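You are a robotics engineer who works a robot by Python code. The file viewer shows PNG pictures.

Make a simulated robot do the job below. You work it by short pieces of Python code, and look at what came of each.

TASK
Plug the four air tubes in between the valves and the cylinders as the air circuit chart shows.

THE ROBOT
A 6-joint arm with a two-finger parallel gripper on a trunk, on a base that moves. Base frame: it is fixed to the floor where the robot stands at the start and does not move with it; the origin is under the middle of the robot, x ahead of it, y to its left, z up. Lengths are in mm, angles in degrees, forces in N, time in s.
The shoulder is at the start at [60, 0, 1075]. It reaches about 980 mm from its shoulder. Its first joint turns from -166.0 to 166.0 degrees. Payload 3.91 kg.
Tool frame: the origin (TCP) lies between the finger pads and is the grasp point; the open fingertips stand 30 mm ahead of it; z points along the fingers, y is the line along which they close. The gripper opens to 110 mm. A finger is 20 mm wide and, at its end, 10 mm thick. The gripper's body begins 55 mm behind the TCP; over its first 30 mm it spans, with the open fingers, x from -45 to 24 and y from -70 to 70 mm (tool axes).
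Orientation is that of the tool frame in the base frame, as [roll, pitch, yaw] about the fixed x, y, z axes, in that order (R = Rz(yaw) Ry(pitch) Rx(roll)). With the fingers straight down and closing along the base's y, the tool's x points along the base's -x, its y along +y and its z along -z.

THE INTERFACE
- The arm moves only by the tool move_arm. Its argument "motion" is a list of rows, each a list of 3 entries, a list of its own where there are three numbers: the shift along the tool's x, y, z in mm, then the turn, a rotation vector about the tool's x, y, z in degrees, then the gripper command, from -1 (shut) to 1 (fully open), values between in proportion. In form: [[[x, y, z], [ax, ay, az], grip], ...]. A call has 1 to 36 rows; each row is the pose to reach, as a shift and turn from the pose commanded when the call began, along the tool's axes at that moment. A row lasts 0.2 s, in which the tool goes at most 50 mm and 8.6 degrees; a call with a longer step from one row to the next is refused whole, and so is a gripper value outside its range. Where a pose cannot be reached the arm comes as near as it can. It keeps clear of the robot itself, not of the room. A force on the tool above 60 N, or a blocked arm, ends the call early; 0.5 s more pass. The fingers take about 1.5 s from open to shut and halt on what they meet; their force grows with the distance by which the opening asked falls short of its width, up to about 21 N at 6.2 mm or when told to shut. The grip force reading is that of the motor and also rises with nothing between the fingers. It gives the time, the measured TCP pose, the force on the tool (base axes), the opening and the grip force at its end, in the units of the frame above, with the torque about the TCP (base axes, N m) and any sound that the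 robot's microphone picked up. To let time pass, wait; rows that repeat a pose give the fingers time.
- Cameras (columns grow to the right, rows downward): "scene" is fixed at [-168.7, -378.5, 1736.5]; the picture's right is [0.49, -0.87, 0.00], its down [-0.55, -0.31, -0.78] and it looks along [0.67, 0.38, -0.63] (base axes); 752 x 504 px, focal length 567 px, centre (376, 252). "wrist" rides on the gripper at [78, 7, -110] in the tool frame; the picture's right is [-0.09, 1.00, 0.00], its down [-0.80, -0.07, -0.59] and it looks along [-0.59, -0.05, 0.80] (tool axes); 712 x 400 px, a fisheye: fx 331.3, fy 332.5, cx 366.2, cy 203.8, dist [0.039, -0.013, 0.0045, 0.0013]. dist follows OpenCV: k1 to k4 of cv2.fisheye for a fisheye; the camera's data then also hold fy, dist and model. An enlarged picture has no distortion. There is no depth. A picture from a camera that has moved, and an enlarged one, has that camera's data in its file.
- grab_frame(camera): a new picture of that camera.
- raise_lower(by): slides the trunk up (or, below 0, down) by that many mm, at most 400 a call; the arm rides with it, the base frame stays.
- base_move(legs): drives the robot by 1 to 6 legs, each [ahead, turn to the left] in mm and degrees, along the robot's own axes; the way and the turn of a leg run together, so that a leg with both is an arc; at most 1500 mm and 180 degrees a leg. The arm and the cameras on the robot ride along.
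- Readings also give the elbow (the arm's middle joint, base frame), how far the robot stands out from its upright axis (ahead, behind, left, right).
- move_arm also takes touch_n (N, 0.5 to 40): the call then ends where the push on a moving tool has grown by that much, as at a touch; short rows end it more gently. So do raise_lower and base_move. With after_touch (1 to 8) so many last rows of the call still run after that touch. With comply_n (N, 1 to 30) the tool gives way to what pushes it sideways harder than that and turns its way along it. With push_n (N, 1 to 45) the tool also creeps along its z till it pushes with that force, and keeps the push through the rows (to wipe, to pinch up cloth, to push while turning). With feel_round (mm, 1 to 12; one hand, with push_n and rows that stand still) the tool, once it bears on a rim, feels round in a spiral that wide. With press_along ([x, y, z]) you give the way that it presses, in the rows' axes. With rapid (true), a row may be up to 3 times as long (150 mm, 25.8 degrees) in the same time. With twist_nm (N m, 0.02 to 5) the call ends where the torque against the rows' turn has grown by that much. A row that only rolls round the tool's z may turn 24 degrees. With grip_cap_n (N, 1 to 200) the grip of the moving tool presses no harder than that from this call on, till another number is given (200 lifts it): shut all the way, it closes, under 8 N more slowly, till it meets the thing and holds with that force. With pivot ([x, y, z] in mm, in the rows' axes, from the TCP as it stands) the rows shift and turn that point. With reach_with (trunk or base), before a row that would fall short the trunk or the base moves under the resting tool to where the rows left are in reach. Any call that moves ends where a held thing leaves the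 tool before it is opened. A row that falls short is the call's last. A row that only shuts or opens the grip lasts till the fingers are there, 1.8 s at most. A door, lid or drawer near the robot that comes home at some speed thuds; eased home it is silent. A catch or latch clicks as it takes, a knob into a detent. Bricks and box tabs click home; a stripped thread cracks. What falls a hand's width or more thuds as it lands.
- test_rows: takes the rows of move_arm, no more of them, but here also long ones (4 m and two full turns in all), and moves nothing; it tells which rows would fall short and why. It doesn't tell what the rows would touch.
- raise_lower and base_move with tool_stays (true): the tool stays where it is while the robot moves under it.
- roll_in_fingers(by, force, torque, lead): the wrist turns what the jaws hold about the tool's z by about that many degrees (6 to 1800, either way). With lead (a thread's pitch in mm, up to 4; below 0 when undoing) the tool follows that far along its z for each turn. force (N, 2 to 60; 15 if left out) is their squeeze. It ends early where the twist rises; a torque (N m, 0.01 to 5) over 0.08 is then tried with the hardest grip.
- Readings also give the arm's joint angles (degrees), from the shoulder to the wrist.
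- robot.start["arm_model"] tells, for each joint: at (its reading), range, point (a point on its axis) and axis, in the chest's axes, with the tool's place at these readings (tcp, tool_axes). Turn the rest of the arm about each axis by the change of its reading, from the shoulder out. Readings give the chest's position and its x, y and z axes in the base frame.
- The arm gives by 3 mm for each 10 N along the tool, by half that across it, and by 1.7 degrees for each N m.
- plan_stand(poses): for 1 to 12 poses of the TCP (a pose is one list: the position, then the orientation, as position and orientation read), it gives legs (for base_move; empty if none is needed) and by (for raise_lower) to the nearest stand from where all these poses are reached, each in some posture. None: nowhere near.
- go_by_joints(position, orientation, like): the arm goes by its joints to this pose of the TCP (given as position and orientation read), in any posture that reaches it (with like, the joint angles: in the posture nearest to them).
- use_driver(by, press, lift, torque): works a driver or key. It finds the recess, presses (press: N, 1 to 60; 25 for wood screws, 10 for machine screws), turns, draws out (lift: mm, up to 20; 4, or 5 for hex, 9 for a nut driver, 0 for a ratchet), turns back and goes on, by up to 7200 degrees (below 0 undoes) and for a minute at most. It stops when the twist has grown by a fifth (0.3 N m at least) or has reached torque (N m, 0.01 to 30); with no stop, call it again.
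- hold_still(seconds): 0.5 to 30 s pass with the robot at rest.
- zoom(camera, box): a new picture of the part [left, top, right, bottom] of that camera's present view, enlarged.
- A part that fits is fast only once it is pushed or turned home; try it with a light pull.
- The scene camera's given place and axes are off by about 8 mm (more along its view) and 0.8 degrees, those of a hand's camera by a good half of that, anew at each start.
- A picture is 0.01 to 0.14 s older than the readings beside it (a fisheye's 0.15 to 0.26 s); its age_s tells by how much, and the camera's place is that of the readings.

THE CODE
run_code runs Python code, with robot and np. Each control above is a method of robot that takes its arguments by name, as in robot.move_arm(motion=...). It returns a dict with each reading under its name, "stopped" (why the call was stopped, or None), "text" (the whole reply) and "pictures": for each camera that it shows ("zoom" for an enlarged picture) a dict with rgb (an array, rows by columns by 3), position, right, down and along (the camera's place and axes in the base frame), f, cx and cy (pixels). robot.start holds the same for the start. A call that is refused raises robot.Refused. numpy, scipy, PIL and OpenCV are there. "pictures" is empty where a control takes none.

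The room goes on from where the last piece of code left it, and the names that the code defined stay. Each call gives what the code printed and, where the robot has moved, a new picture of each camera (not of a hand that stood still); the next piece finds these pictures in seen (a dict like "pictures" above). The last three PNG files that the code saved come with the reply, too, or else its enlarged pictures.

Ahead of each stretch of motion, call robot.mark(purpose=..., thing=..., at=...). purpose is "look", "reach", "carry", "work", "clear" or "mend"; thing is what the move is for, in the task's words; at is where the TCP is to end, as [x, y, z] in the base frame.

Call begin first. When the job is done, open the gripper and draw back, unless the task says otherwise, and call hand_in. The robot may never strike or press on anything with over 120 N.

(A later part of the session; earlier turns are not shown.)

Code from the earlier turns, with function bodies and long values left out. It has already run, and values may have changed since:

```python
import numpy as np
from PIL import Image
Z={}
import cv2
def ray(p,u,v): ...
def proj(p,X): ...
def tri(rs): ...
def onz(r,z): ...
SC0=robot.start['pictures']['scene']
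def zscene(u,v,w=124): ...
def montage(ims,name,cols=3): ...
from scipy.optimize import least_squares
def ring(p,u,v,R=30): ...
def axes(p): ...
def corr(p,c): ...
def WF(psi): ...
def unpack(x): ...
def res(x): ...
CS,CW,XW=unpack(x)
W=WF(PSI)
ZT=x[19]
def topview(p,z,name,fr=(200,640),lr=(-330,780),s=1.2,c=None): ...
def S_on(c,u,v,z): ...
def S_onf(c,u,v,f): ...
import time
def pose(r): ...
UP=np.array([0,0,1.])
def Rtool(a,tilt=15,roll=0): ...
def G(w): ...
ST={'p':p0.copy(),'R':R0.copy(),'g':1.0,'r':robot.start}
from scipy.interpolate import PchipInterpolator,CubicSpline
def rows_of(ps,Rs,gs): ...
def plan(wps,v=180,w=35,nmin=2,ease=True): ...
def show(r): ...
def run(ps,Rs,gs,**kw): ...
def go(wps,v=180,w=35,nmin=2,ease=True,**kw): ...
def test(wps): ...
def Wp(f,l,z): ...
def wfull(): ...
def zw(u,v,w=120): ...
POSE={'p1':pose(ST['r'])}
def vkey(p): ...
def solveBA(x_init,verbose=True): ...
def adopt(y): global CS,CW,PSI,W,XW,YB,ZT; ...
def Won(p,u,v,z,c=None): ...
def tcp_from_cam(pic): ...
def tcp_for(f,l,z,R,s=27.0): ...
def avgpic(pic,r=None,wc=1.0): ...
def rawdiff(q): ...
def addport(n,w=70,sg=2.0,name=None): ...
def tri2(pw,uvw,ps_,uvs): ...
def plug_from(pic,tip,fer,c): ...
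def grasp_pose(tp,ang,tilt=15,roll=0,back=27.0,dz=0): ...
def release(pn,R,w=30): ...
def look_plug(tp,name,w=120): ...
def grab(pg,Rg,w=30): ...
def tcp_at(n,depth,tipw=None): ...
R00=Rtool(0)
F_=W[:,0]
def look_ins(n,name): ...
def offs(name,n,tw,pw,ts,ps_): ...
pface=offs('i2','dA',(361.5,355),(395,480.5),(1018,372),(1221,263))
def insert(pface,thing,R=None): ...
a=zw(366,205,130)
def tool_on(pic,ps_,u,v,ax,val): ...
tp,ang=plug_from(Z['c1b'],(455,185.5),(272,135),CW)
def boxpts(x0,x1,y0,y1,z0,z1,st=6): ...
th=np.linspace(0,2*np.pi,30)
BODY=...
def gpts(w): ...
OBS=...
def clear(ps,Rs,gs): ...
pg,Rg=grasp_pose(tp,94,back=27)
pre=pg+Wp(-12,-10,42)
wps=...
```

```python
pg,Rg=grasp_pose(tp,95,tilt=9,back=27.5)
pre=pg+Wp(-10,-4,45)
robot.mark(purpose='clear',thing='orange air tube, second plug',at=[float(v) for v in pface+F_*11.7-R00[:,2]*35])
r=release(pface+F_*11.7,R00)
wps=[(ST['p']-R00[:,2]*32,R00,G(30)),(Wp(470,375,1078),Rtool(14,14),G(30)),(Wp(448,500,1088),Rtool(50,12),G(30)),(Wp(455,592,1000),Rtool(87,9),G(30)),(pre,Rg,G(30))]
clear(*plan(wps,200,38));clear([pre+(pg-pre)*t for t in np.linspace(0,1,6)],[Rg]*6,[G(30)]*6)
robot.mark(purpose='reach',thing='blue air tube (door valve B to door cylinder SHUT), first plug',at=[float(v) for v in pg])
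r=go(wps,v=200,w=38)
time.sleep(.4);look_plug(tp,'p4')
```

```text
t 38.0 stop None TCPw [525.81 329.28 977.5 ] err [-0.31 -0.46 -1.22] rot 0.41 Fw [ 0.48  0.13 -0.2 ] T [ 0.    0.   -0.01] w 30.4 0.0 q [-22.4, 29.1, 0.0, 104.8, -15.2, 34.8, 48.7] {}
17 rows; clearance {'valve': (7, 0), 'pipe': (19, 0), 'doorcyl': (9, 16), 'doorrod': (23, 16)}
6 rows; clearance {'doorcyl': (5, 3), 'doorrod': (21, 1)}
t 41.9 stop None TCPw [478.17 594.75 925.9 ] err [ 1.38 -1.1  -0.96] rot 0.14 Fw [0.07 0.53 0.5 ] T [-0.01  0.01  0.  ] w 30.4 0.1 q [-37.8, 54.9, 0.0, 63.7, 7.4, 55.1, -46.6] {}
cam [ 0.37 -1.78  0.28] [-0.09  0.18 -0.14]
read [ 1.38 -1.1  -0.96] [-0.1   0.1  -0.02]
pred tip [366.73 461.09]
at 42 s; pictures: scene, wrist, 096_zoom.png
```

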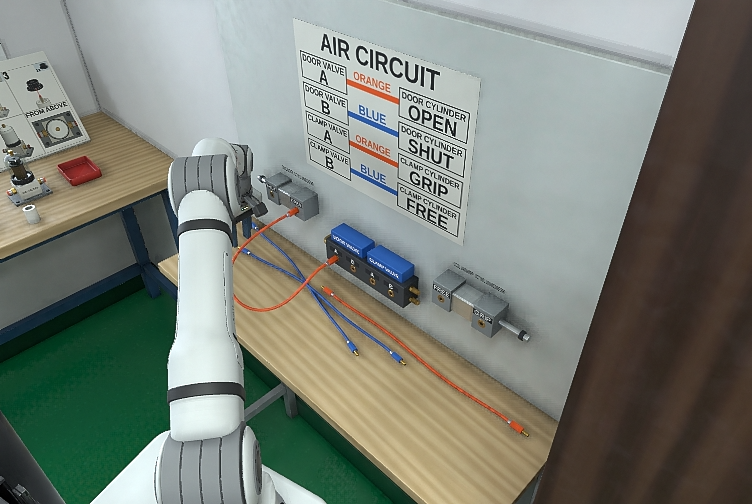

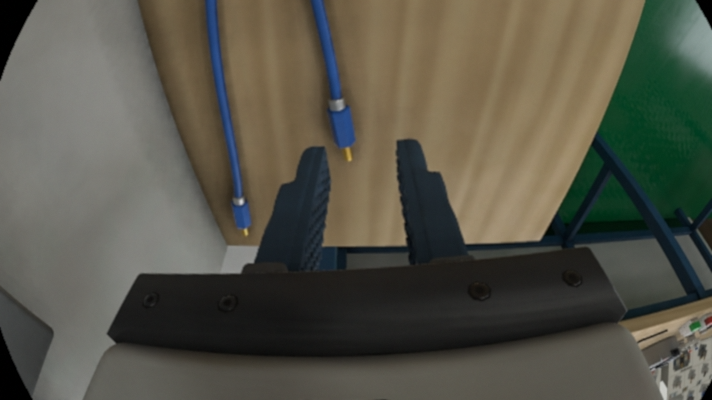

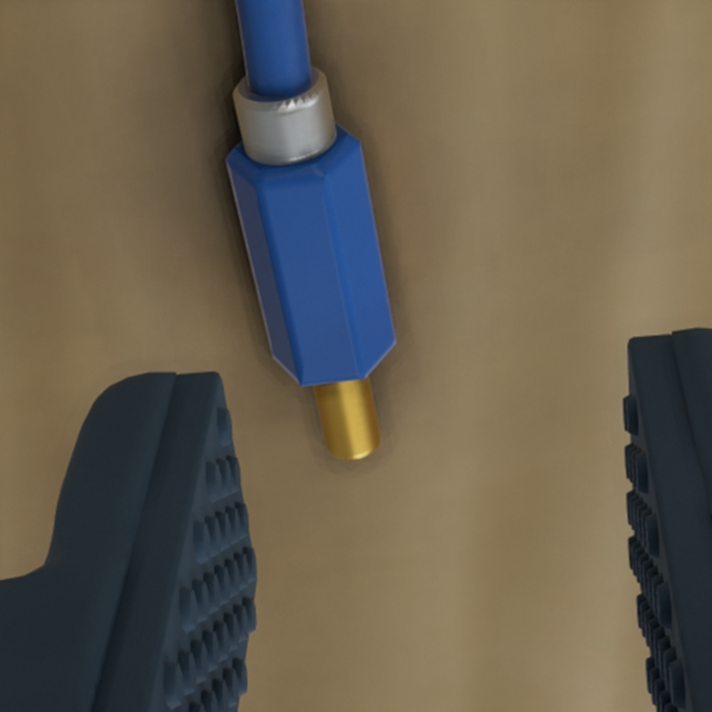

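```python
tp2,ang2=plug_from(Z['p4'],(353,442),(283,107),CW)
pg,Rg=grasp_pose(tp2,97,tilt=9,back=28);pg=pg+Wp(-4.5,0,.5);print(W.T@pg)
clear(*plan([(pg+UP*8,Rg,G(32)),(pg,Rg,G(30))],v=80))
r=grab(pg,Rg,32);time.sleep(.4)
Z['g3']=avgpic(zw(362,178,100));rawdiff(Z['g3'])
```

```text
tip [485.44 628.69 856.17] ferrule [490.52 589.76 856.17] len 39.3 dir 97.4
[484.85 596.86 882.36]
5 rows; clearance {'doorcyl': (3, 1), 'doorrod': (19, 1)}
t 44.1 stop None TCPw [485.74 596.21 883.6 ] err [ 0.9  -0.65  1.24] rot 0.32 Fw [-0.    0.41  0.2 ] T [-0.02  0.    0.  ] w 11.7 20.8 q [-37.3, 59.2, 0.0, 62.4, 7.9, 52.1, -49.6] {}
cam [ 0.22 -0.06  2.52] [ 0.15 -0.07 -0.04]
read [ 0.9  -0.65  1.24] [0.31 0.   0.08]
at 44 s; pictures: scene, wrist, 099_zoom.png
```

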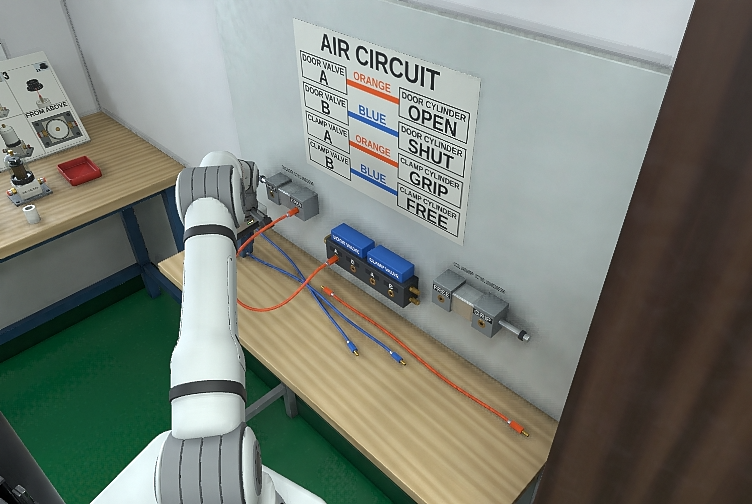

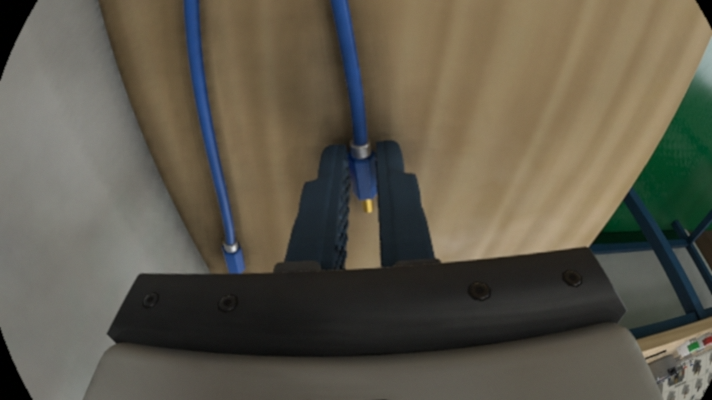

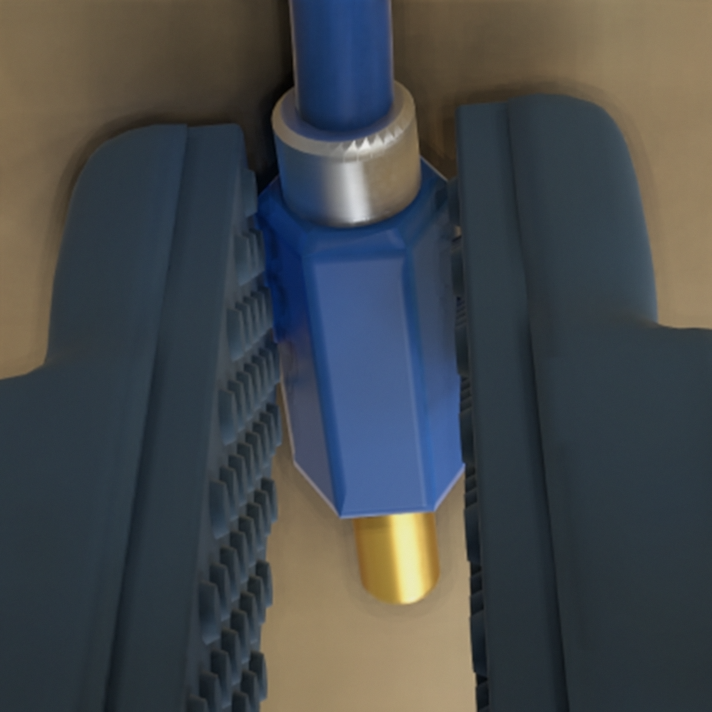

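```python
R09=Rtool(0,9);TIPW=np.array([32.3,0.2,-26.7])
wps=[(ST['p']+Wp(-16,0,16),Rtool(93,9),-1),(Wp(452,595,975),Rtool(62,9),-1),(Wp(465,556,1040),Rtool(18,9),-1),(tcp_at('SHUT',-22),R09,-1)]
clear(*plan(wps,150,34))
robot.mark(purpose='carry',thing='blue air tube, first plug, to door cylinder SHUT',at=[float(v) for v in tcp_at('SHUT',13)])
r=go(wps,v=150,w=34);time.sleep(.4);look_ins('SHUT','i3')
```

```text
17 rows; clearance {'doorcyl': (17, 0), 'doorrod': (36, 0)}
t 48.0 stop None TCPw [ 493.42  540.64 1050.3 ] err [ 1.31 -0.7  -0.04] rot 0.45 Fw [-0.22  0.05 -0.7 ] T [ 0.   -0.05  0.03] w 11.7 21.5 q [-37.8, 43.2, 0.0, 66.4, -7.6, 65.0, 55.3] {}
cam [1.73 0.28 0.04] [-0.1   0.1  -0.14]
read [ 1.31 -0.7  -0.04] [-0.33  0.2  -0.22]
pred wrist tip [367.23 372.12] port [384.62 511.03]
pred scene tip [1044.67  372.52] port [1223.19  283.85]
at 48 s; pictures: scene, wrist, m1.png
```

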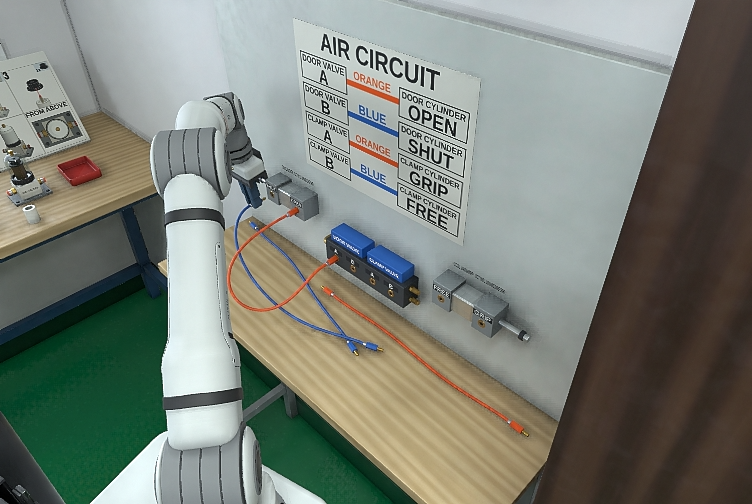

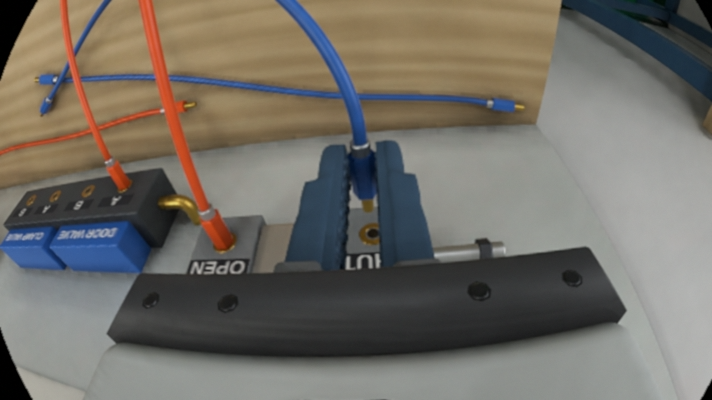

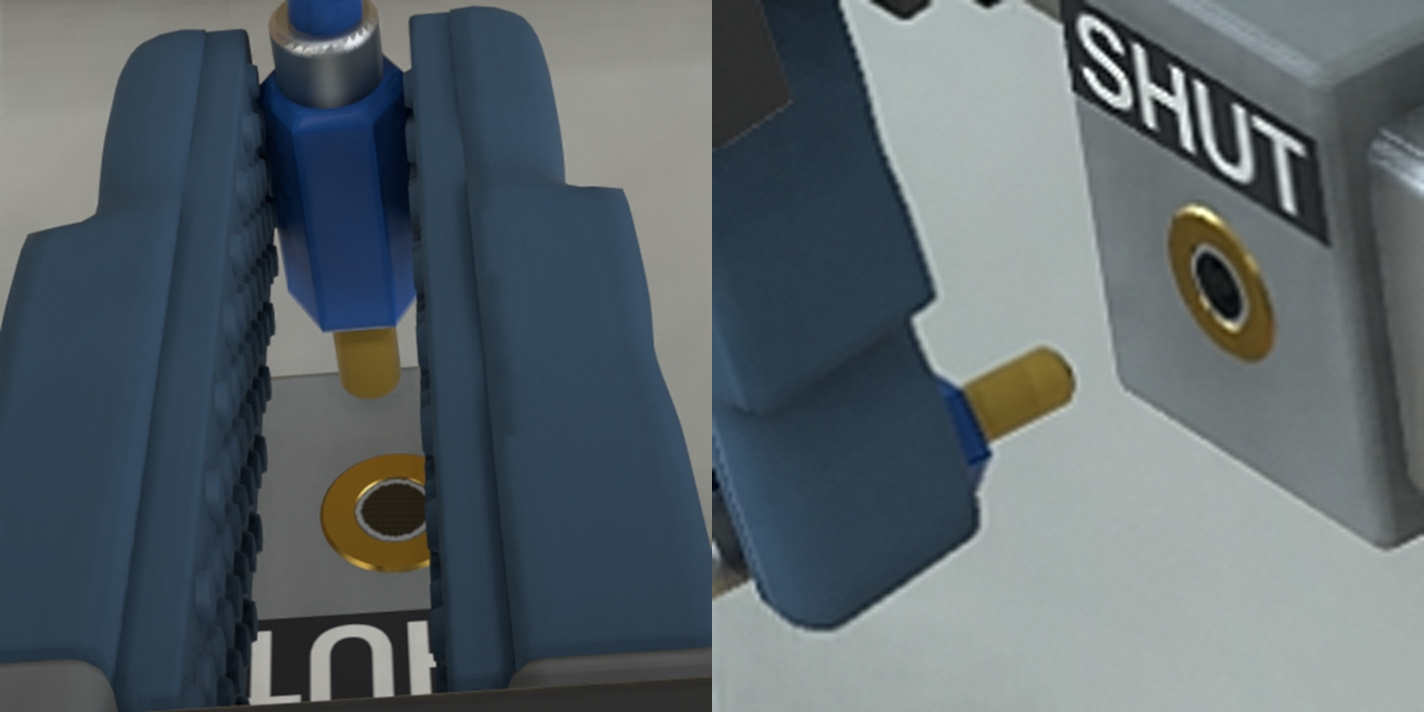

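```python
pface=offs('i3','SHUT',(370.5,380),(394,512.5),(1057,374),(1222,284))
d_=W.T@(pface-ST['p'])
assert abs(d_[1])<3 and abs(d_[2])<4
ok=insert(pface,'blue air tube, push first plug into door cylinder SHUT and check it',R09)
a=zw(366,205,130);Z['e']=zscene(360,345,124);montage([a['rgb'],Z['e']['rgb']],'m1.png',2)
```

```text
tip [ 526.97  541.58 1022.91] [0.2, 0.2] port [ 546.97  542.45 1023.19] [0.2, 0.2] model [ 546.41  541.55 1023.64]
diff [20.    0.88  0.28] tip from TCP [ 33.85   0.37 -27.43]
finger front corner behind tip 19.3327462376889
t 51.9 stop None TCPw [ 527.18  543.15 1049.9 ] err [-2.23  0.92 -0.71] rot 0.9 Fw [-9.32 -1.5  -1.6 ] T [-0.05  0.31 -0.02] w 11.7 20.8 q [-35.5, 47.5, 0.0, 58.3, -6.6, 69.1, 52.2] {'heard': 'snap'}
depth 15.1 heard snap
t 53.0 stop None TCPw [ 525.65  543.47 1049.4 ] err [ 4.54  1.25 -1.21] rot 0.57 Fw [ 6.8   1.67 -0.9 ] T [ 0.05 -0.15  0.05] w 11.7 21.1 q [-35.8, 46.4, 0.0, 60.3, -7.5, 67.1, 52.8] {}
pull: depth 13.5 ['mean force: [7.2, 0.85, -1.23]']
at 53 s; pictures: scene, wrist, m1.png
```

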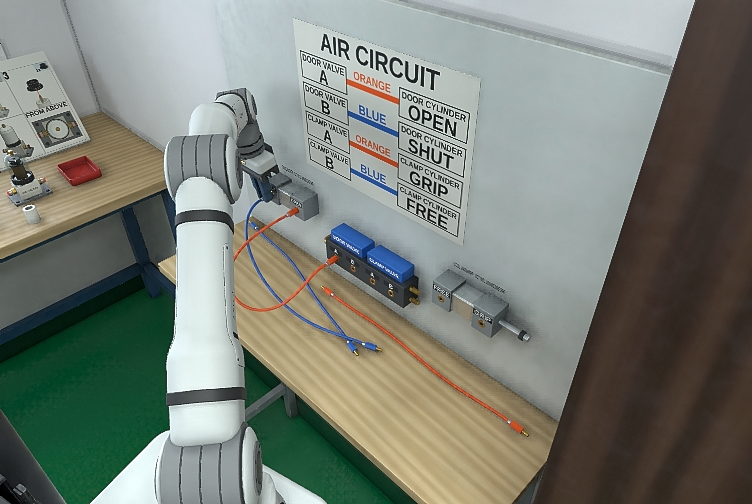

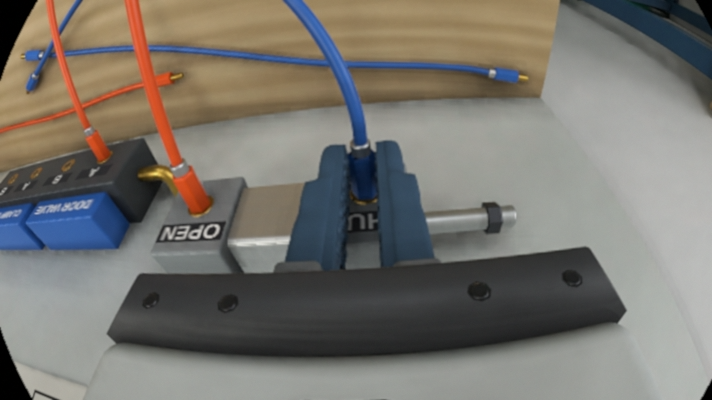

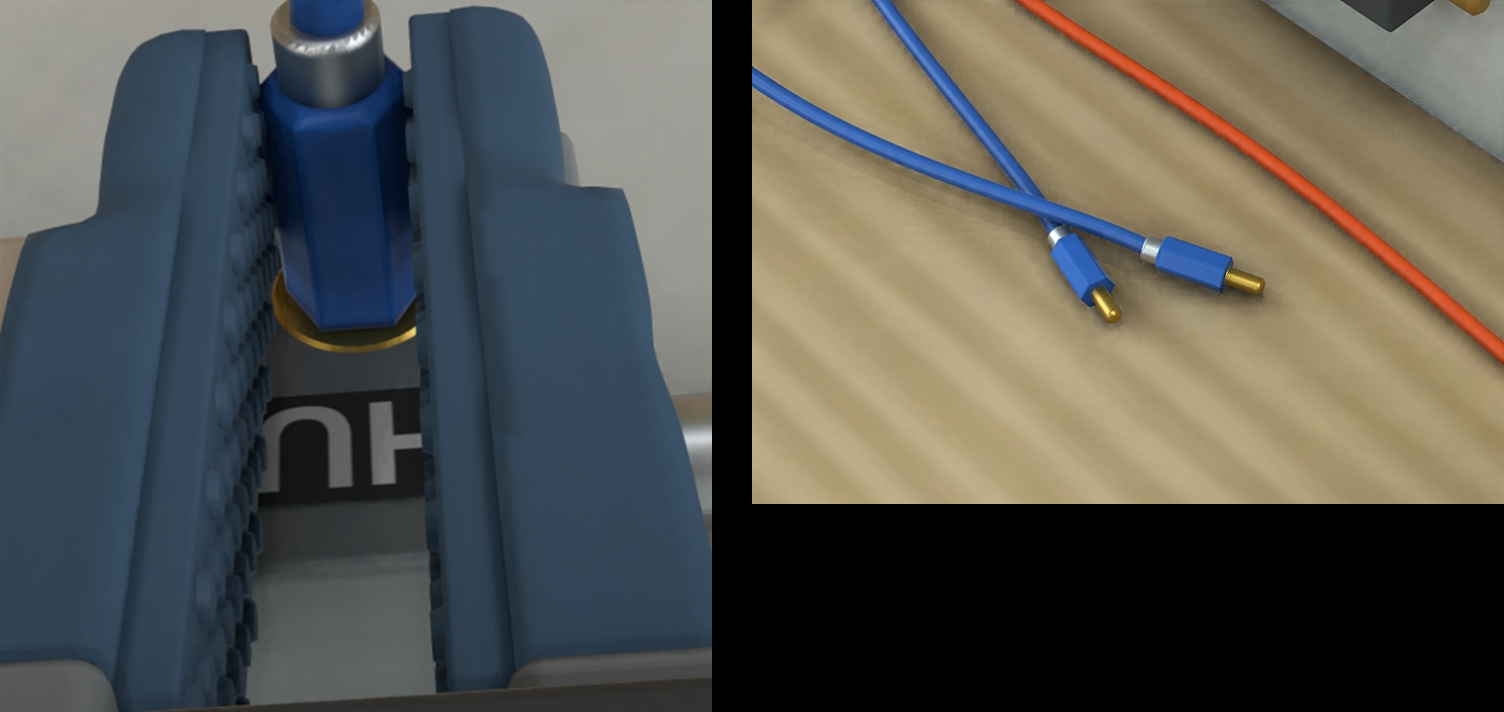

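```python
tp,ang=plug_from(Z['e'],(509,287),(400,250),CS)
tb,ab=plug_from(Z['e'],(362,317),(307,238),CS)
pg,Rg=grasp_pose(tp,ang,tilt=15,back=27.5);print(W.T@pg)
def seg_clear(pg,Rg,w,a,ang_):
    d=np.array([np.cos(np.radians(ang_)),np.sin(np.radians(ang_)),0])
    A=(np.vstack([boxpts(-10,10,s*(w/2),s*(w/2+11),22,30,2) for s in(-1,1)])@Rg.T+pg)@W
    return min(np.linalg.norm(A[:,:2]-(a-d*t)[:2],axis=1).min()-(3 if t<13 else 7) for t in np.arange(0,44,1))
for w in(20,22,24,28):print(w,seg_clear(pg,Rg,w,tb,ab))
pre=pg-Rg[:,2]*48
wps=[(ST['p']+F_*4-R09[:,2]*30+Wp(-6,0,0),R09,G(28)),(Wp(478,450,1092),Rtool(-12,11),G(26)),(Wp(455,260,1050),Rtool(-45,14),G(24)),(pre,Rg,G(22))]
clear(*plan(wps,200,38));clear([pre+(pg-pre)*t for t in np.linspace(0,1,6)],[Rg]*6,[G(22)]*6);test(wps+[(pg,Rg,G(30))])
```

```text
tip [489.62 136.74 856.17] ferrule [475.78 174.75 856.17] len 40.4 dir -70.0
tip [446.21 162.71 856.17] ferrule [457.58 201.36 856.17] len 40.3 dir -106.4
[477.82 169.15 882.23]
20 4.709807058263111
22 4.477590795950748
24 4.329192363837661
28 3.0513444527984364
14 rows; clearance {'wall': (41, 0), 'valve': (16, 13), 'doorcyl': (14, 0), 'doorrod': (28, 0)}
6 rows; clearance {'valve': (12, 5)}
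every row is in reach
at 53 s; pictures: scene, wrist
```

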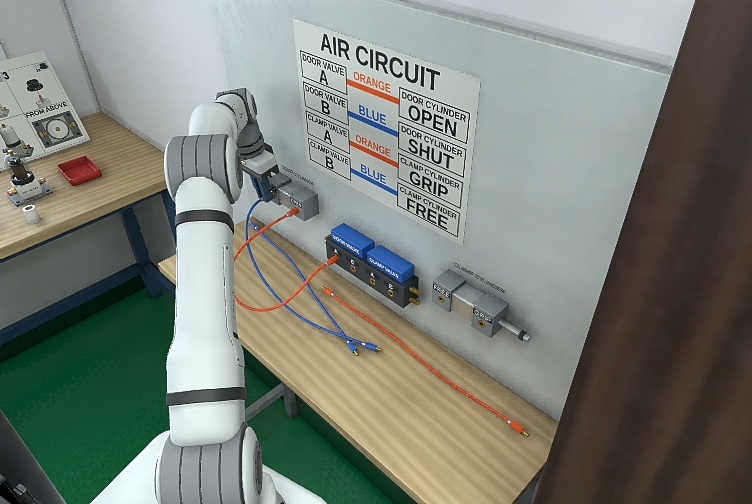

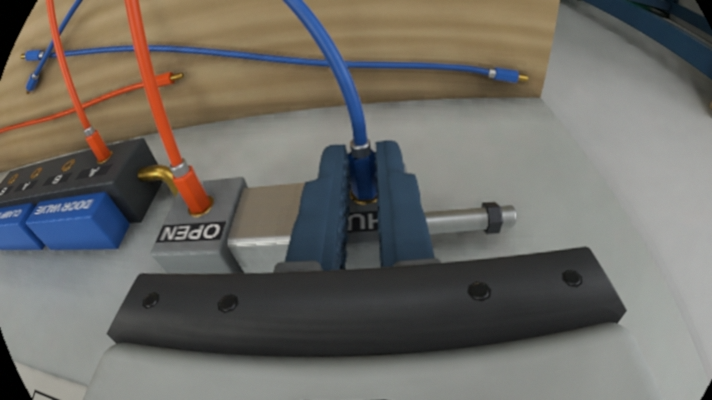

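```python
robot.mark(purpose='clear',thing='blue air tube, first plug',at=[float(v) for v in pface+F_*13-R09[:,2]*35])
r=release(pface+F_*13.5,R09,28)
wps[0]=(ST['p']-R09[:,2]*30+Wp(-5,0,0),R09,G(28))
robot.mark(purpose='reach',thing='blue air tube, second plug',at=[float(v) for v in pg])
r=go(wps,v=200,w=38)
time.sleep(.4);look_plug(tp,'p5')
```

```text
t 54.1 stop None TCPw [ 526.   541.7 1050.8] err [ 0.4  -0.52  0.19] rot 0.3 Fw [-0.68  0.24 -0.3 ] T [ 0.   -0.01  0.01] w 27.8 0.0 q [-35.8, 47.1, 0.0, 59.0, -7.3, 68.4, 52.5] {}
t 57.4 stop None TCPw [474.44 181.53 929.1 ] err [0.87 0.71 0.5 ] rot 0.32 Fw [-0.94 -0.35 -0.1 ] T [ 0.02 -0.04  0.  ] w 22.9 0.1 q [-13.6, 27.3, 0.0, 118.9, -23.8, 38.5, 117.6] {}
cam [ 0.5  -1.43 -0.19] [ 0.2   0.29 -0.1 ]
read [0.87 0.71 0.5 ] [ 0.1   0.3  -0.01]
pred tip [360.14 462.17]
at 57 s; pictures: scene, wrist, 115_zoom.png
```

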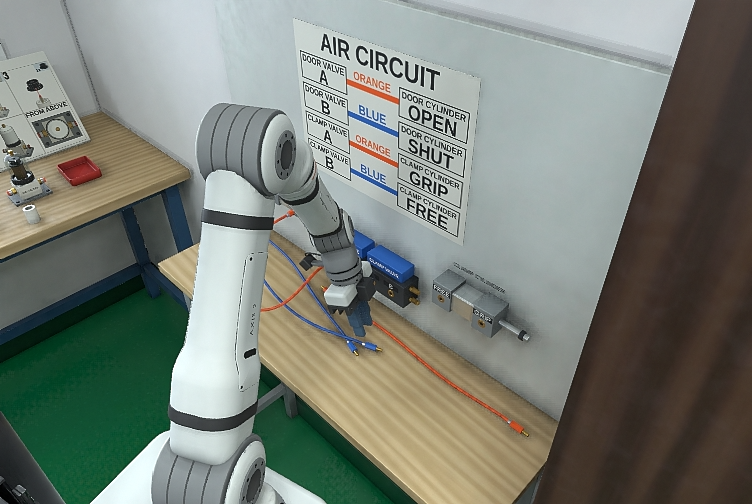

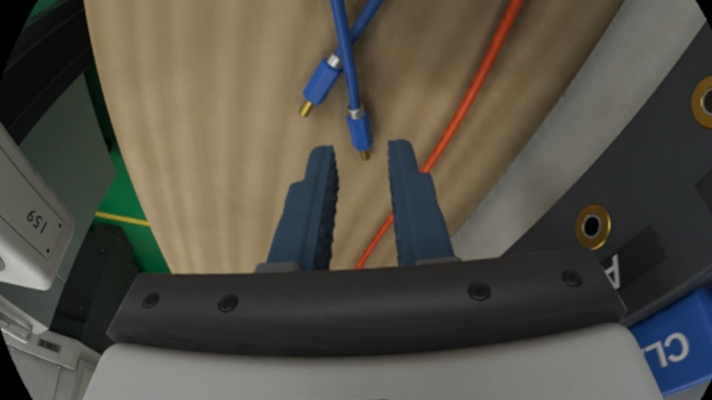

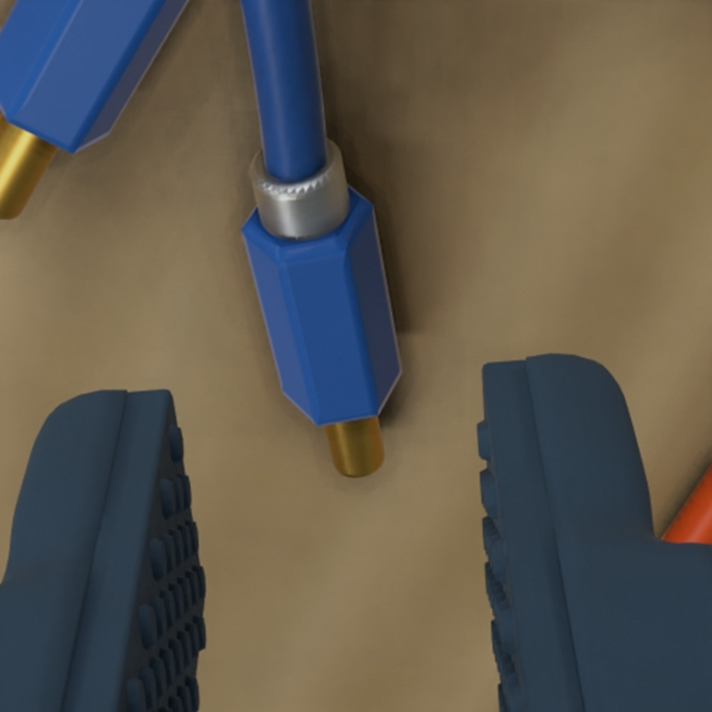

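```python
Z['e2']=zscene(360,345,124)
T,e=tri2(Z['p5'],(358,459),Z['e2'],(509,287));Fe,e2=tri2(Z['p5'],(300,187),Z['e2'],(400,250))
print(W.T@T,e,W.T@Fe,e2);d=W.T@(T-Fe);print(np.linalg.norm(d),np.degrees(np.arctan2(d[1],d[0])),np.degrees(np.arcsin(d[2]/np.linalg.norm(d))))
Image.fromarray(cv2.resize(Z['e2']['rgb'][190:340,280:530],None,fx=5,fy=5,interpolation=cv2.INTER_CUBIC)).save('m1.png')
```

```text
[489.51 136.85 855.97] [0.2, 0.2] [473.8  172.62 859.39] [0.0, 0.0]
39.211771621279986 -66.28738989175095 -5.008807403144413
at 57 s; pictures: m1.png
```

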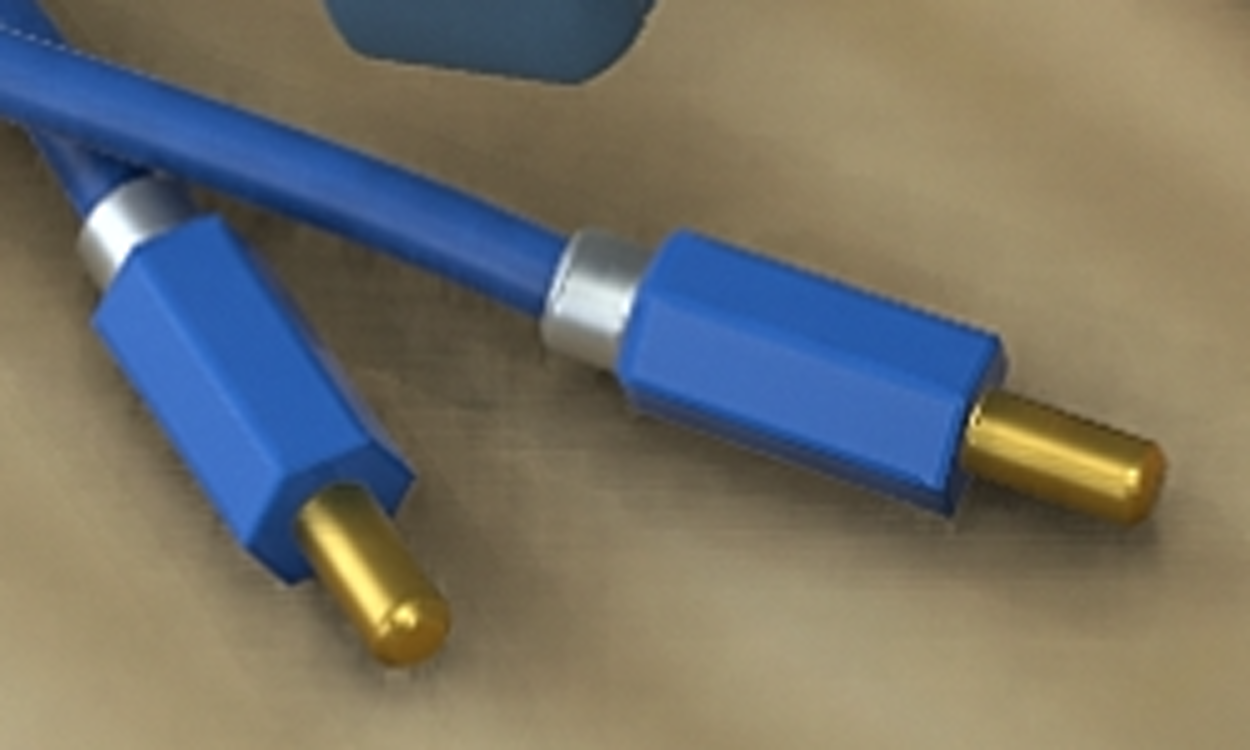

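```python
def plugpt(q,s,k=None,rad=6.8):
    "q: tip f,l,z, yaw, pitch, roll (wall frame); s: mm behind the tip; k: hex corner"
    a,b,c=np.radians(q[3:6]);d=np.array([np.cos(a)*np.cos(b),np.sin(a)*np.cos(b),np.sin(b)]);lft=np.array([-np.sin(a),np.cos(a),0]);up=np.cross(d,lft)
    X=q[:3]-d*s
    if k is not None: t=c+np.radians(60*k);X=X+rad*(np.cos(t)*lft+np.sin(t)*up)
    return W@X
def fitplug(kp,q0):
    def f(q):
        r=[]
        for pic,c,s,k,uv,sg in kp: r+=list((proj(corr(pic,c),plugpt(q,s,k))-uv)/sg)
        return r
    S=least_squares(f,q0,loss='soft_l1');print('fit',S.x,'sd',np.sqrt(np.diag(np.linalg.inv(S.jac.T@S.jac))),'res',np.round(S.fun,1));return S.x
sc=lambda u,v:(280+u/5,190+v/5)
kp=[(Z['p5'],CW,13,3,(283,389),2),(Z['p5'],CW,13,2,(317,425),2),(Z['p5'],CW,13,1,(375,415),2),(Z['p5'],CW,13,0,(401,371),2),(Z['p5'],CW,36.5,3,(243,230),2),(Z['p5'],CW,36.5,0,(374,205),2),(Z['p5'],CW,.5,None,(358,459),3),
(Z['e2'],CS,13,1,sc(998,337),1),(Z['e2'],CS,13,3,sc(938,483),1),(Z['e2'],CS,13,4,sc(948,516),1),(Z['e2'],CS,36.5,1,sc(678,231),1),(Z['e2'],CS,36.5,3,sc(620,375),1),(Z['e2'],CS,.5,None,sc(1145,485),1)]
q=fitplug(kp,[489.5,137,856,-66,-5,0])
```

```text
fit [489.92 136.38 855.21 -66.23  -6.64  -2.3 ] sd [0.24 0.21 0.31 0.72 0.68 1.51] res [-0.7  1.2 -0.1  1.5  2.8  1.4  3.1 -0.  -2.5 -0.9  1.6 -0.2  1.  -0.9  0.3 -0.2 -0.4  3.2 -0.8  1.3 -0.6 -2.6 -1.8  1.   0.   1.5]
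at 57 s; pictures: none, as the robot has not moved
```

```python
pg,Rg=grasp_pose(q[:2],q[3],tilt=9,back=27.8,dz=.8);print(W.T@pg)
print(seg_clear(pg,Rg,22,tb,ab));clear(*plan([(pg+UP*8,Rg,G(22)),(pg,Rg,G(22))],v=80))
def grab(pg,Rg,w=30):
    ps,Rs,gs=plan([(pg+UP*10,Rg,G(w)),(pg,Rg,G(w))],v=80)
    ps+=[pg,pg];Rs+=[Rg,Rg];gs+=[G(w),-1]
    return run(ps,Rs,gs)
r=grab(pg,Rg,22);time.sleep(.4)
Z['g4']=avgpic(zw(362,178,100));rawdiff(Z['g4'])
```

```text
[477.02 165.67 882.66]
4.76860199646654
6 rows; clearance {'valve': (11, 3)}
t 59.3 stop None TCPw [477.1  165.79 882.  ] err [ 0.08  0.12 -0.66] rot 0.11 Fw [-0.57  0.99  0.5 ] T [ 0.01 -0.01 -0.03] w 11.9 20.9 q [-9.2, 31.5, 0.0, 121.2, -19.1, 28.7, 106.9] {}
cam [ 0.65  0.05 -0.59] [ 0.07 -0.07 -0.28]
read [ 0.08  0.12 -0.66] [-0.01 -0.1  -0.05]
at 59 s; pictures: scene, wrist, 119_zoom.png
```

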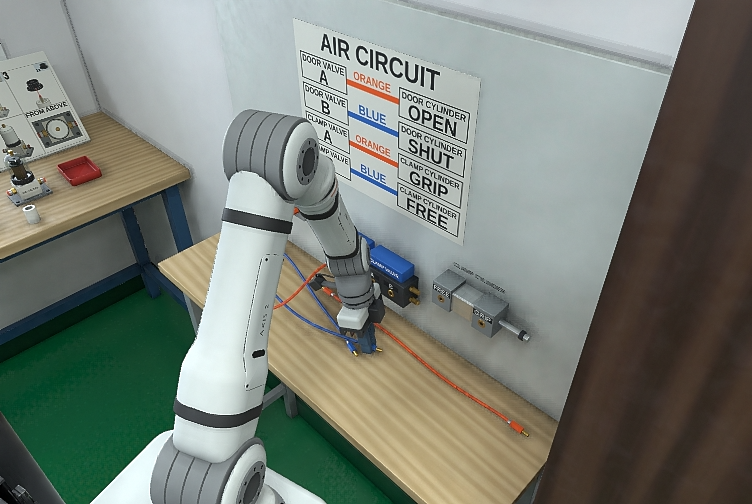

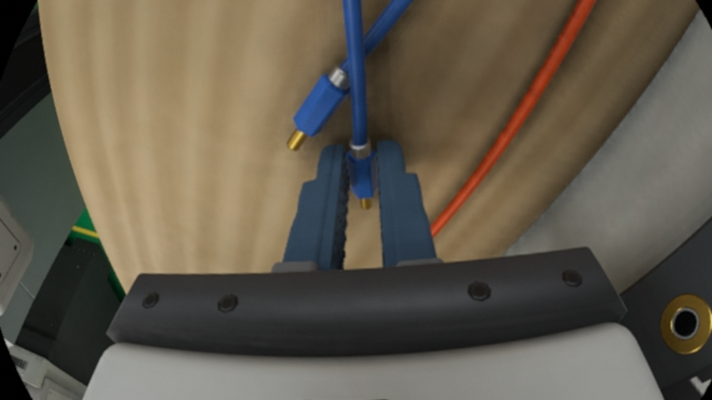

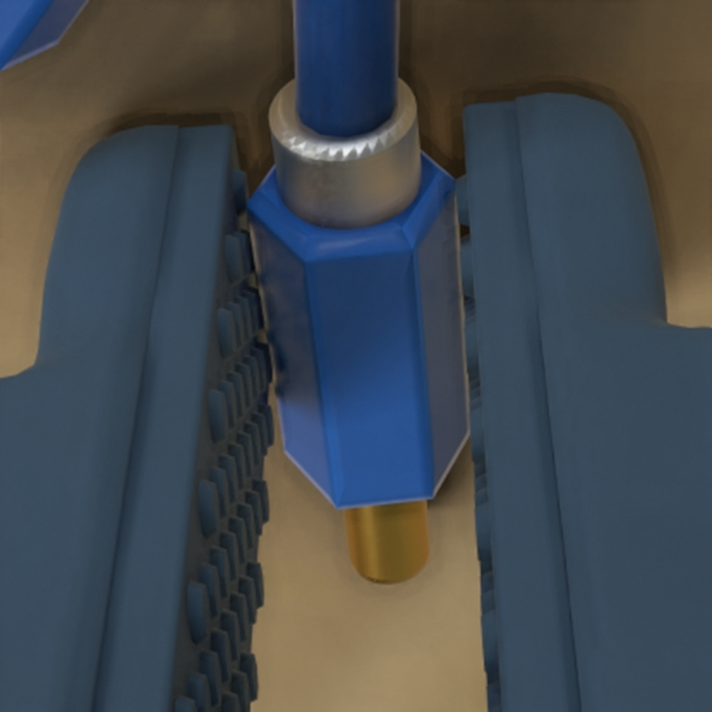

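```python
R15=Rtool(0,15.5);TIPW=np.array([34.3,0.0,-23.5])
wps=[(ST['p']+Wp(-6,5,26),Rtool(-62,10),-1),(Wp(462,225,958),Rtool(-32,13),-1),(Wp(472,268,978),Rtool(-7,15),-1),(tcp_at('dB',-22),R15,-1)]
clear(*plan(wps,150,34))
robot.mark(purpose='carry',thing='blue air tube, second plug, to door valve B',at=[float(v) for v in tcp_at('dB',13)])
r=go(wps,v=150,w=34);time.sleep(.4);look_ins('dB','i4')
```

```text
13 rows; clearance {'valve': (15, 0)}
t 62.4 stop None TCPw [492.45 278.1  978.7 ] err [ 2.21  1.64 -0.85] rot 0.51 Fw [ 0.17 -0.27  0.3 ] T [-0.01 -0.01  0.  ] w 11.9 21.0 q [-20.0, 22.4, 0.0, 116.4, -17.7, 29.2, 49.4] {}
cam [1.95 0.72 1.94] [-0.3  -0.13  0.24]
read [ 2.21  1.64 -0.85] [-0.42 -0.1   0.27]
pred wrist tip [365.01 360.5 ] port [373.45 477.42]
pred scene tip [1039.85  366.83] port [1217.11  263.85]
at 62 s; pictures: scene, wrist, m1.png
```

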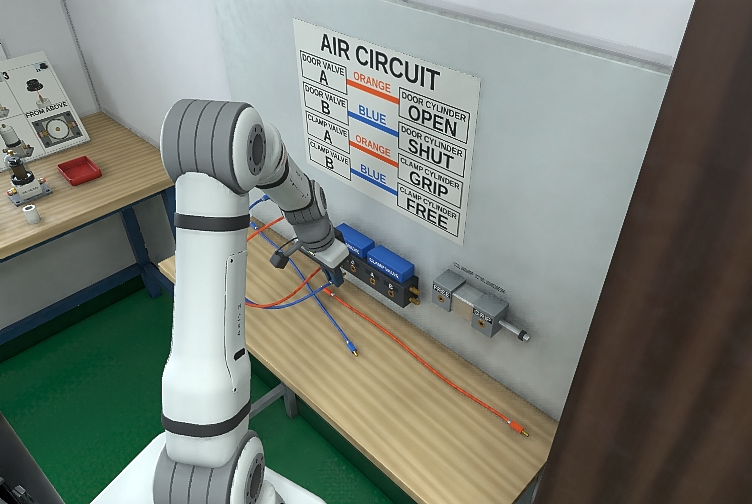

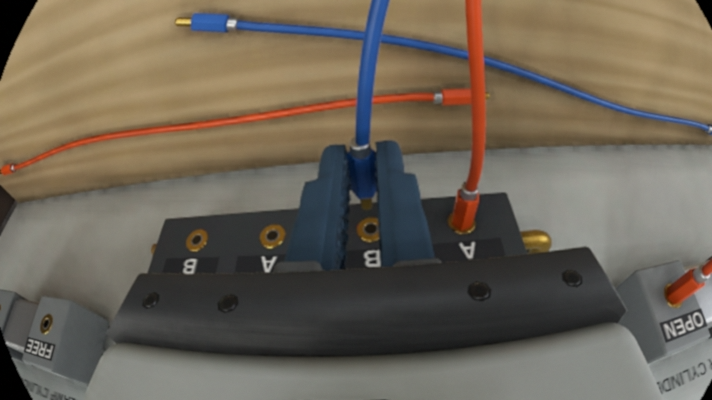

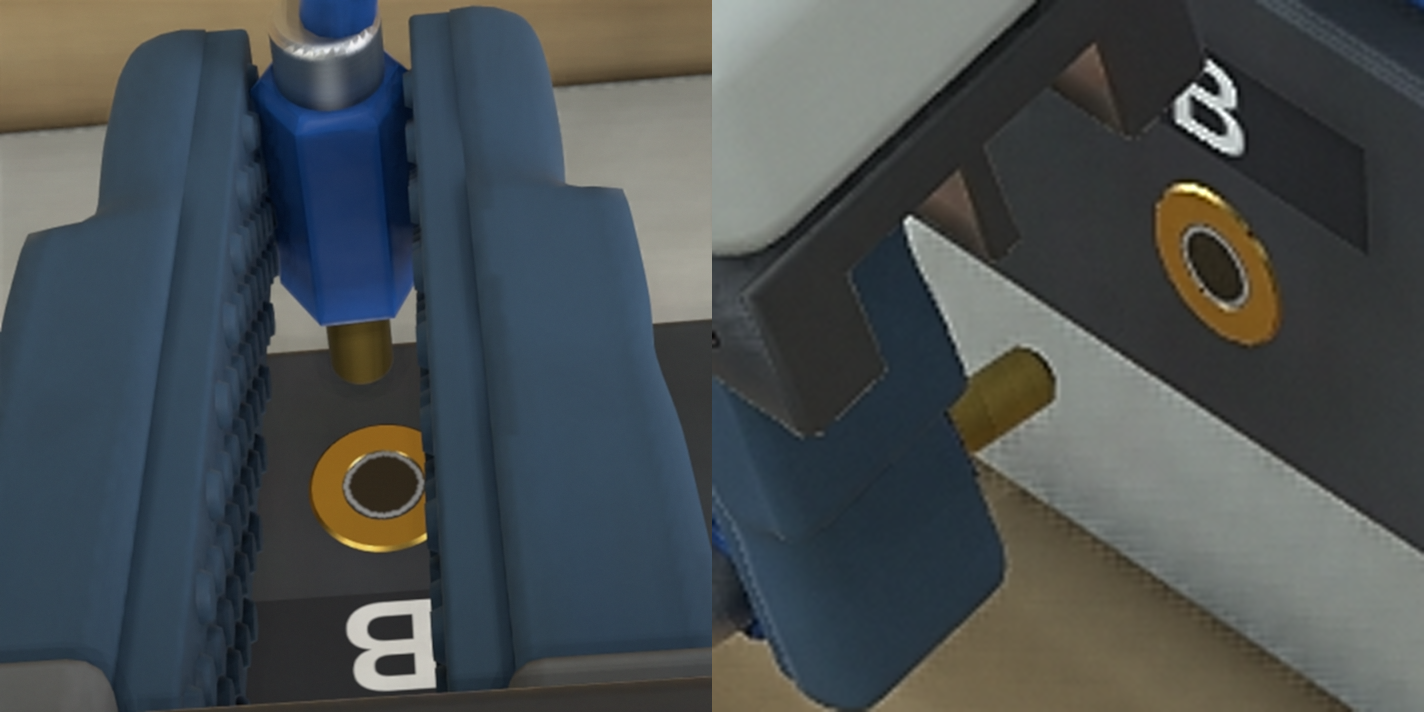

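```python
pface=offs('i4','dB',(360.5,365),(385,488),(1037,376),(1218,263))
d_=W.T@(pface-ST['p'])
assert abs(d_[1])<3 and abs(d_[2])<4
ok=insert(pface,'blue air tube, push second plug into door valve B and check it',R15)
a=zw(366,205,130);Z['e']=zscene(360,345,124);montage([a['rgb'],Z['e']['rgb']],'m1.png',2)
```

```text
tip [525.18 276.65 956.87] [0.5, 0.5] port [547.5  277.26 956.05] [0.7, 0.7] model [546.54 276.46 956.05]
diff [22.32  0.62 -0.82] tip from TCP [ 33.55  -0.6  -23.05]
finger front corner behind tip 15.858261522875331
t 66.0 stop None TCPw [526.14 276.14 978.6 ] err [-3.73 -0.93 -0.13] rot 0.59 Fw [-11.17   1.22   0.4 ] T [0.04 0.3  0.05] w 11.9 21.0 q [-17.4, 25.9, 0.0, 110.6, -14.7, 31.6, 44.0] {'heard': 'snap'}
depth 13.6 heard snap
t 67.0 stop None TCPw [525.65 276.42 978.2 ] err [ 4.09 -0.65 -0.53] rot 0.41 Fw [ 7.71 -1.81  0.  ] T [ 0.   -0.13 -0.07] w 11.9 20.8 q [-18.0, 25.5, 0.0, 111.3, -16.9, 30.9, 46.5] {}
pull: depth 13.1 ['mean force: [6.87, -3.95, 0.28]']
at 67 s; pictures: scene, wrist, m1.png
```

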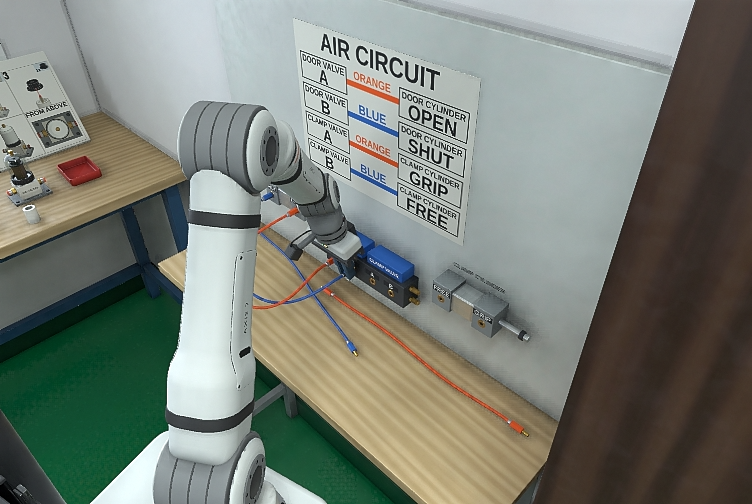

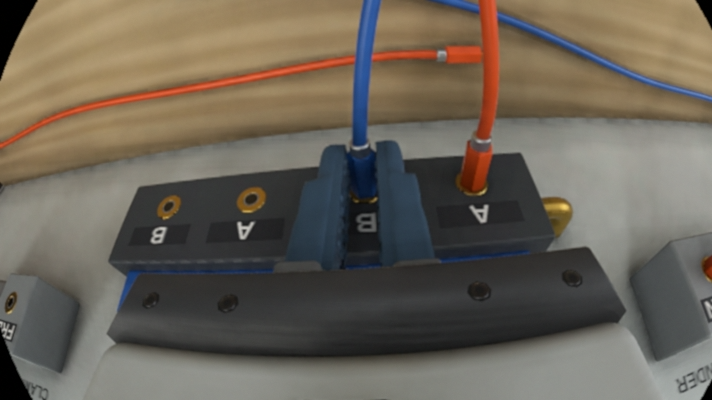

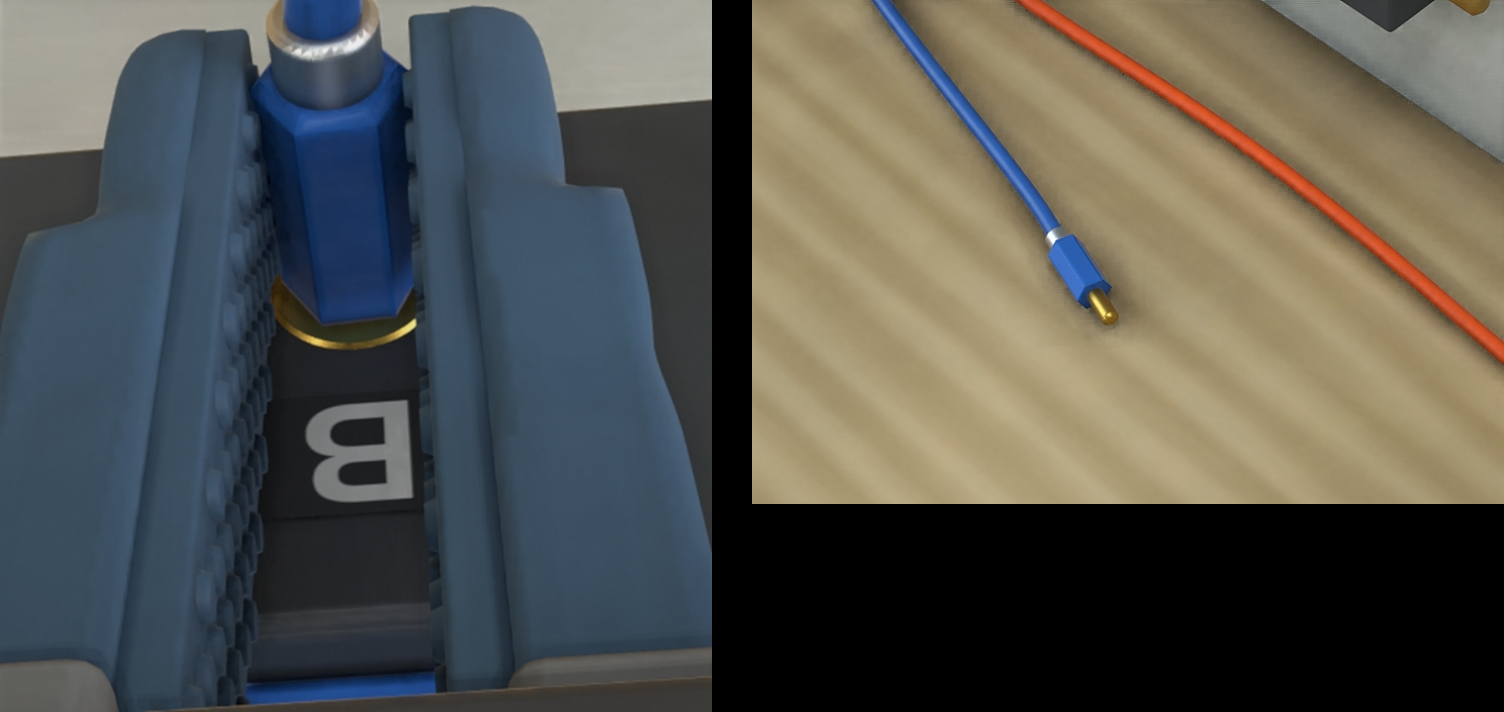

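```python
tb,ab=plug_from(Z['e'],(359,318),(304,238),CS)
NS=24;LT=472.;L0=np.r_[31,[LT/NS]*NS,31];NN=NS+3
RAD=np.r_[6,6,[3]*(NN-4),6,6]
def rodsim(X0,path,Lg,mp,mu,keep=False):
    "X0 nodes in wall frame (z above table); path: list of (grip point, direction)"
    EI=Lg**3;wt=np.r_[0,0,[LT/NS]*(NN-4),mp*.4+10,mp*.6]
    D=np.zeros((NN-1,NN))
    for i in range(NN-1):D[i,i]=-1;D[i,i+1]=1
    Tm=D/L0[:,None];B=Tm[1:]-Tm[:-1];lv=np.r_[LT/NS/2,[LT/NS]*(NN-4),LT/NS/2]
    Kb=EI*B.T@(B/lv[:,None]);K3=np.kron(Kb,np.eye(3));D3=np.kron(D,np.eye(3));ks=4000.;kc=200.
    X=X0.copy();Nf=wt.copy();out=[]
    for gp,d in path:
        Xp=X.copy();X[0]=gp+d*14;X[1]=gp-d*17
        def E(X):
            e=np.linalg.norm(D@X,axis=1);s=np.sqrt(((X-Xp)[:,:2]**2).sum(1)+.003)
            return .5*np.sum(X*(Kb@X))+.5*ks*np.sum((e-L0)**2)+wt@X[:,2]+.5*kc*np.sum(np.minimum(0,X[:,2]-RAD)**2)+mu*Nf@s+.01*np.sum((X-Xp)**2)
        for it in range(40):
            e=D@X;l=np.linalg.norm(e,axis=1);t=e/l[:,None];pen=np.minimum(0,X[:,2]-RAD)
            Nf=.7*Nf+.3*np.minimum(-kc*pen,600)
            dx=(X-Xp)[:,:2];s=np.sqrt((dx**2).sum(1)+.003)
            g=Kb@X+D.T@(ks*(l-L0)[:,None]*t)+.02*(X-Xp);g[:,2]+=wt+kc*pen;g[:,:2]+=(mu*Nf/s)[:,None]*dx
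            Hs=np.zeros((3*(NN-1),)*2)
            for i in range(NN-1):
                tt=np.outer(t[i],t[i]);Hs[3*i:3*i+3,3*i:3*i+3]=ks*tt+max(ks*(l[i]-L0[i])/l[i],0)*(np.eye(3)-tt)
            dg=np.c_[mu*Nf/s*.6,mu*Nf/s*.6,kc*(X[:,2]<RAD+.02)]+.05
            H=K3+D3.T@Hs@D3+np.diag(dg.ravel())
            st=np.zeros(3*NN);st[6:]=-np.linalg.solve(H[6:,6:],g.ravel()[6:]);st=st.reshape(-1,3)
            E0=E(X);a=1.
            while a>.01 and E(X+a*st)>E0:a*=.5
            X=X+a*st
            if it>8 and np.abs(a*st).max()<.02:break
        if keep:out.append(X.copy())
    return out if keep else X
def rod_from(pts):
    pts=np.array(pts,float);s=np.r_[0,np.cumsum(np.linalg.norm(np.diff(pts,axis=0),axis=1))]
    f=CubicSpline(s,pts);sn=13+np.r_[0,np.cumsum(L0)];return np.c_[f(sn*s[-1]/560),RAD]
def rpath(wp,step=6):
    "wp: rows of f,l,height,yaw of the grip point"
    wp=np.array(wp,float);s=np.r_[0,np.cumsum(np.maximum(np.linalg.norm(np.diff(wp[:,:3],axis=0),axis=1),3*np.abs(np.diff(wp[:,3]))))]
    Y=PchipInterpolator(s,wp)(np.linspace(0,s[-1],int(s[-1]/step)+2))
    return [(y[:3],np.array([np.cos(np.radians(y[3])),np.sin(np.radians(y[3])),0])) for y in Y]
def endof(X):
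    d=X[-1]-X[-2];d/=np.linalg.norm(d);return np.r_[X[-1]+13*d,np.degrees(np.arctan2(d[1],d[0]))].round()
o2=rod_from([(398,422),(398,380),(405,215),(397,50),(405,-98),(405.5,-136)])
po2=rpath([(398,395,6,90),(402,399,36,88),(445,425,115,60),(468,445,155,30),(495,452,174,0),(532,452,174,0)])
b2=rod_from([(485,629),(490,590),(513,420),(503,250),(500,115),(495,76)])
pb2=rpath([(487,601,6,97),(470,601,22,93),(454,599,98,62),(469,557,163,18),(497,541,174,0),(532,541,174,0)])
print('seen',[361,56,-88],[490,137,-66])
t0=time.time()
for Lg,mp,mu in[(90,300,.6),(120,300,.6),(150,300,.6),(120,600,.6),(150,600,.8)]:
    print(Lg,mp,mu,endof(rodsim(o2,po2,Lg,mp,mu)),endof(rodsim(b2,pb2,Lg,mp,mu)),round(time.time()-t0))
```

```text
tip [445.21 163.12 856.17] ferrule [456.86 202.09 856.17] len 40.7 dir -106.6
seen [361, 56, -88] [490, 137, -66]
90 300 0.6 [403.  23.   5. -93.] [503. 110.   5. -78.] 2
120 300 0.6 [397.  32.   5. -92.] [499. 124.   6. -73.] 4
150 300 0.6 [387.  41.   5. -88.] [490. 135.   5. -70.] 6
120 600 0.6 [401.  17.   4. -93.] [500. 106.   4. -76.] 9
150 600 0.8 [398.  20.   3. -91.] [497. 112.   3. -74.] 12
at 67 s; pictures: none, as the robot has not moved
```

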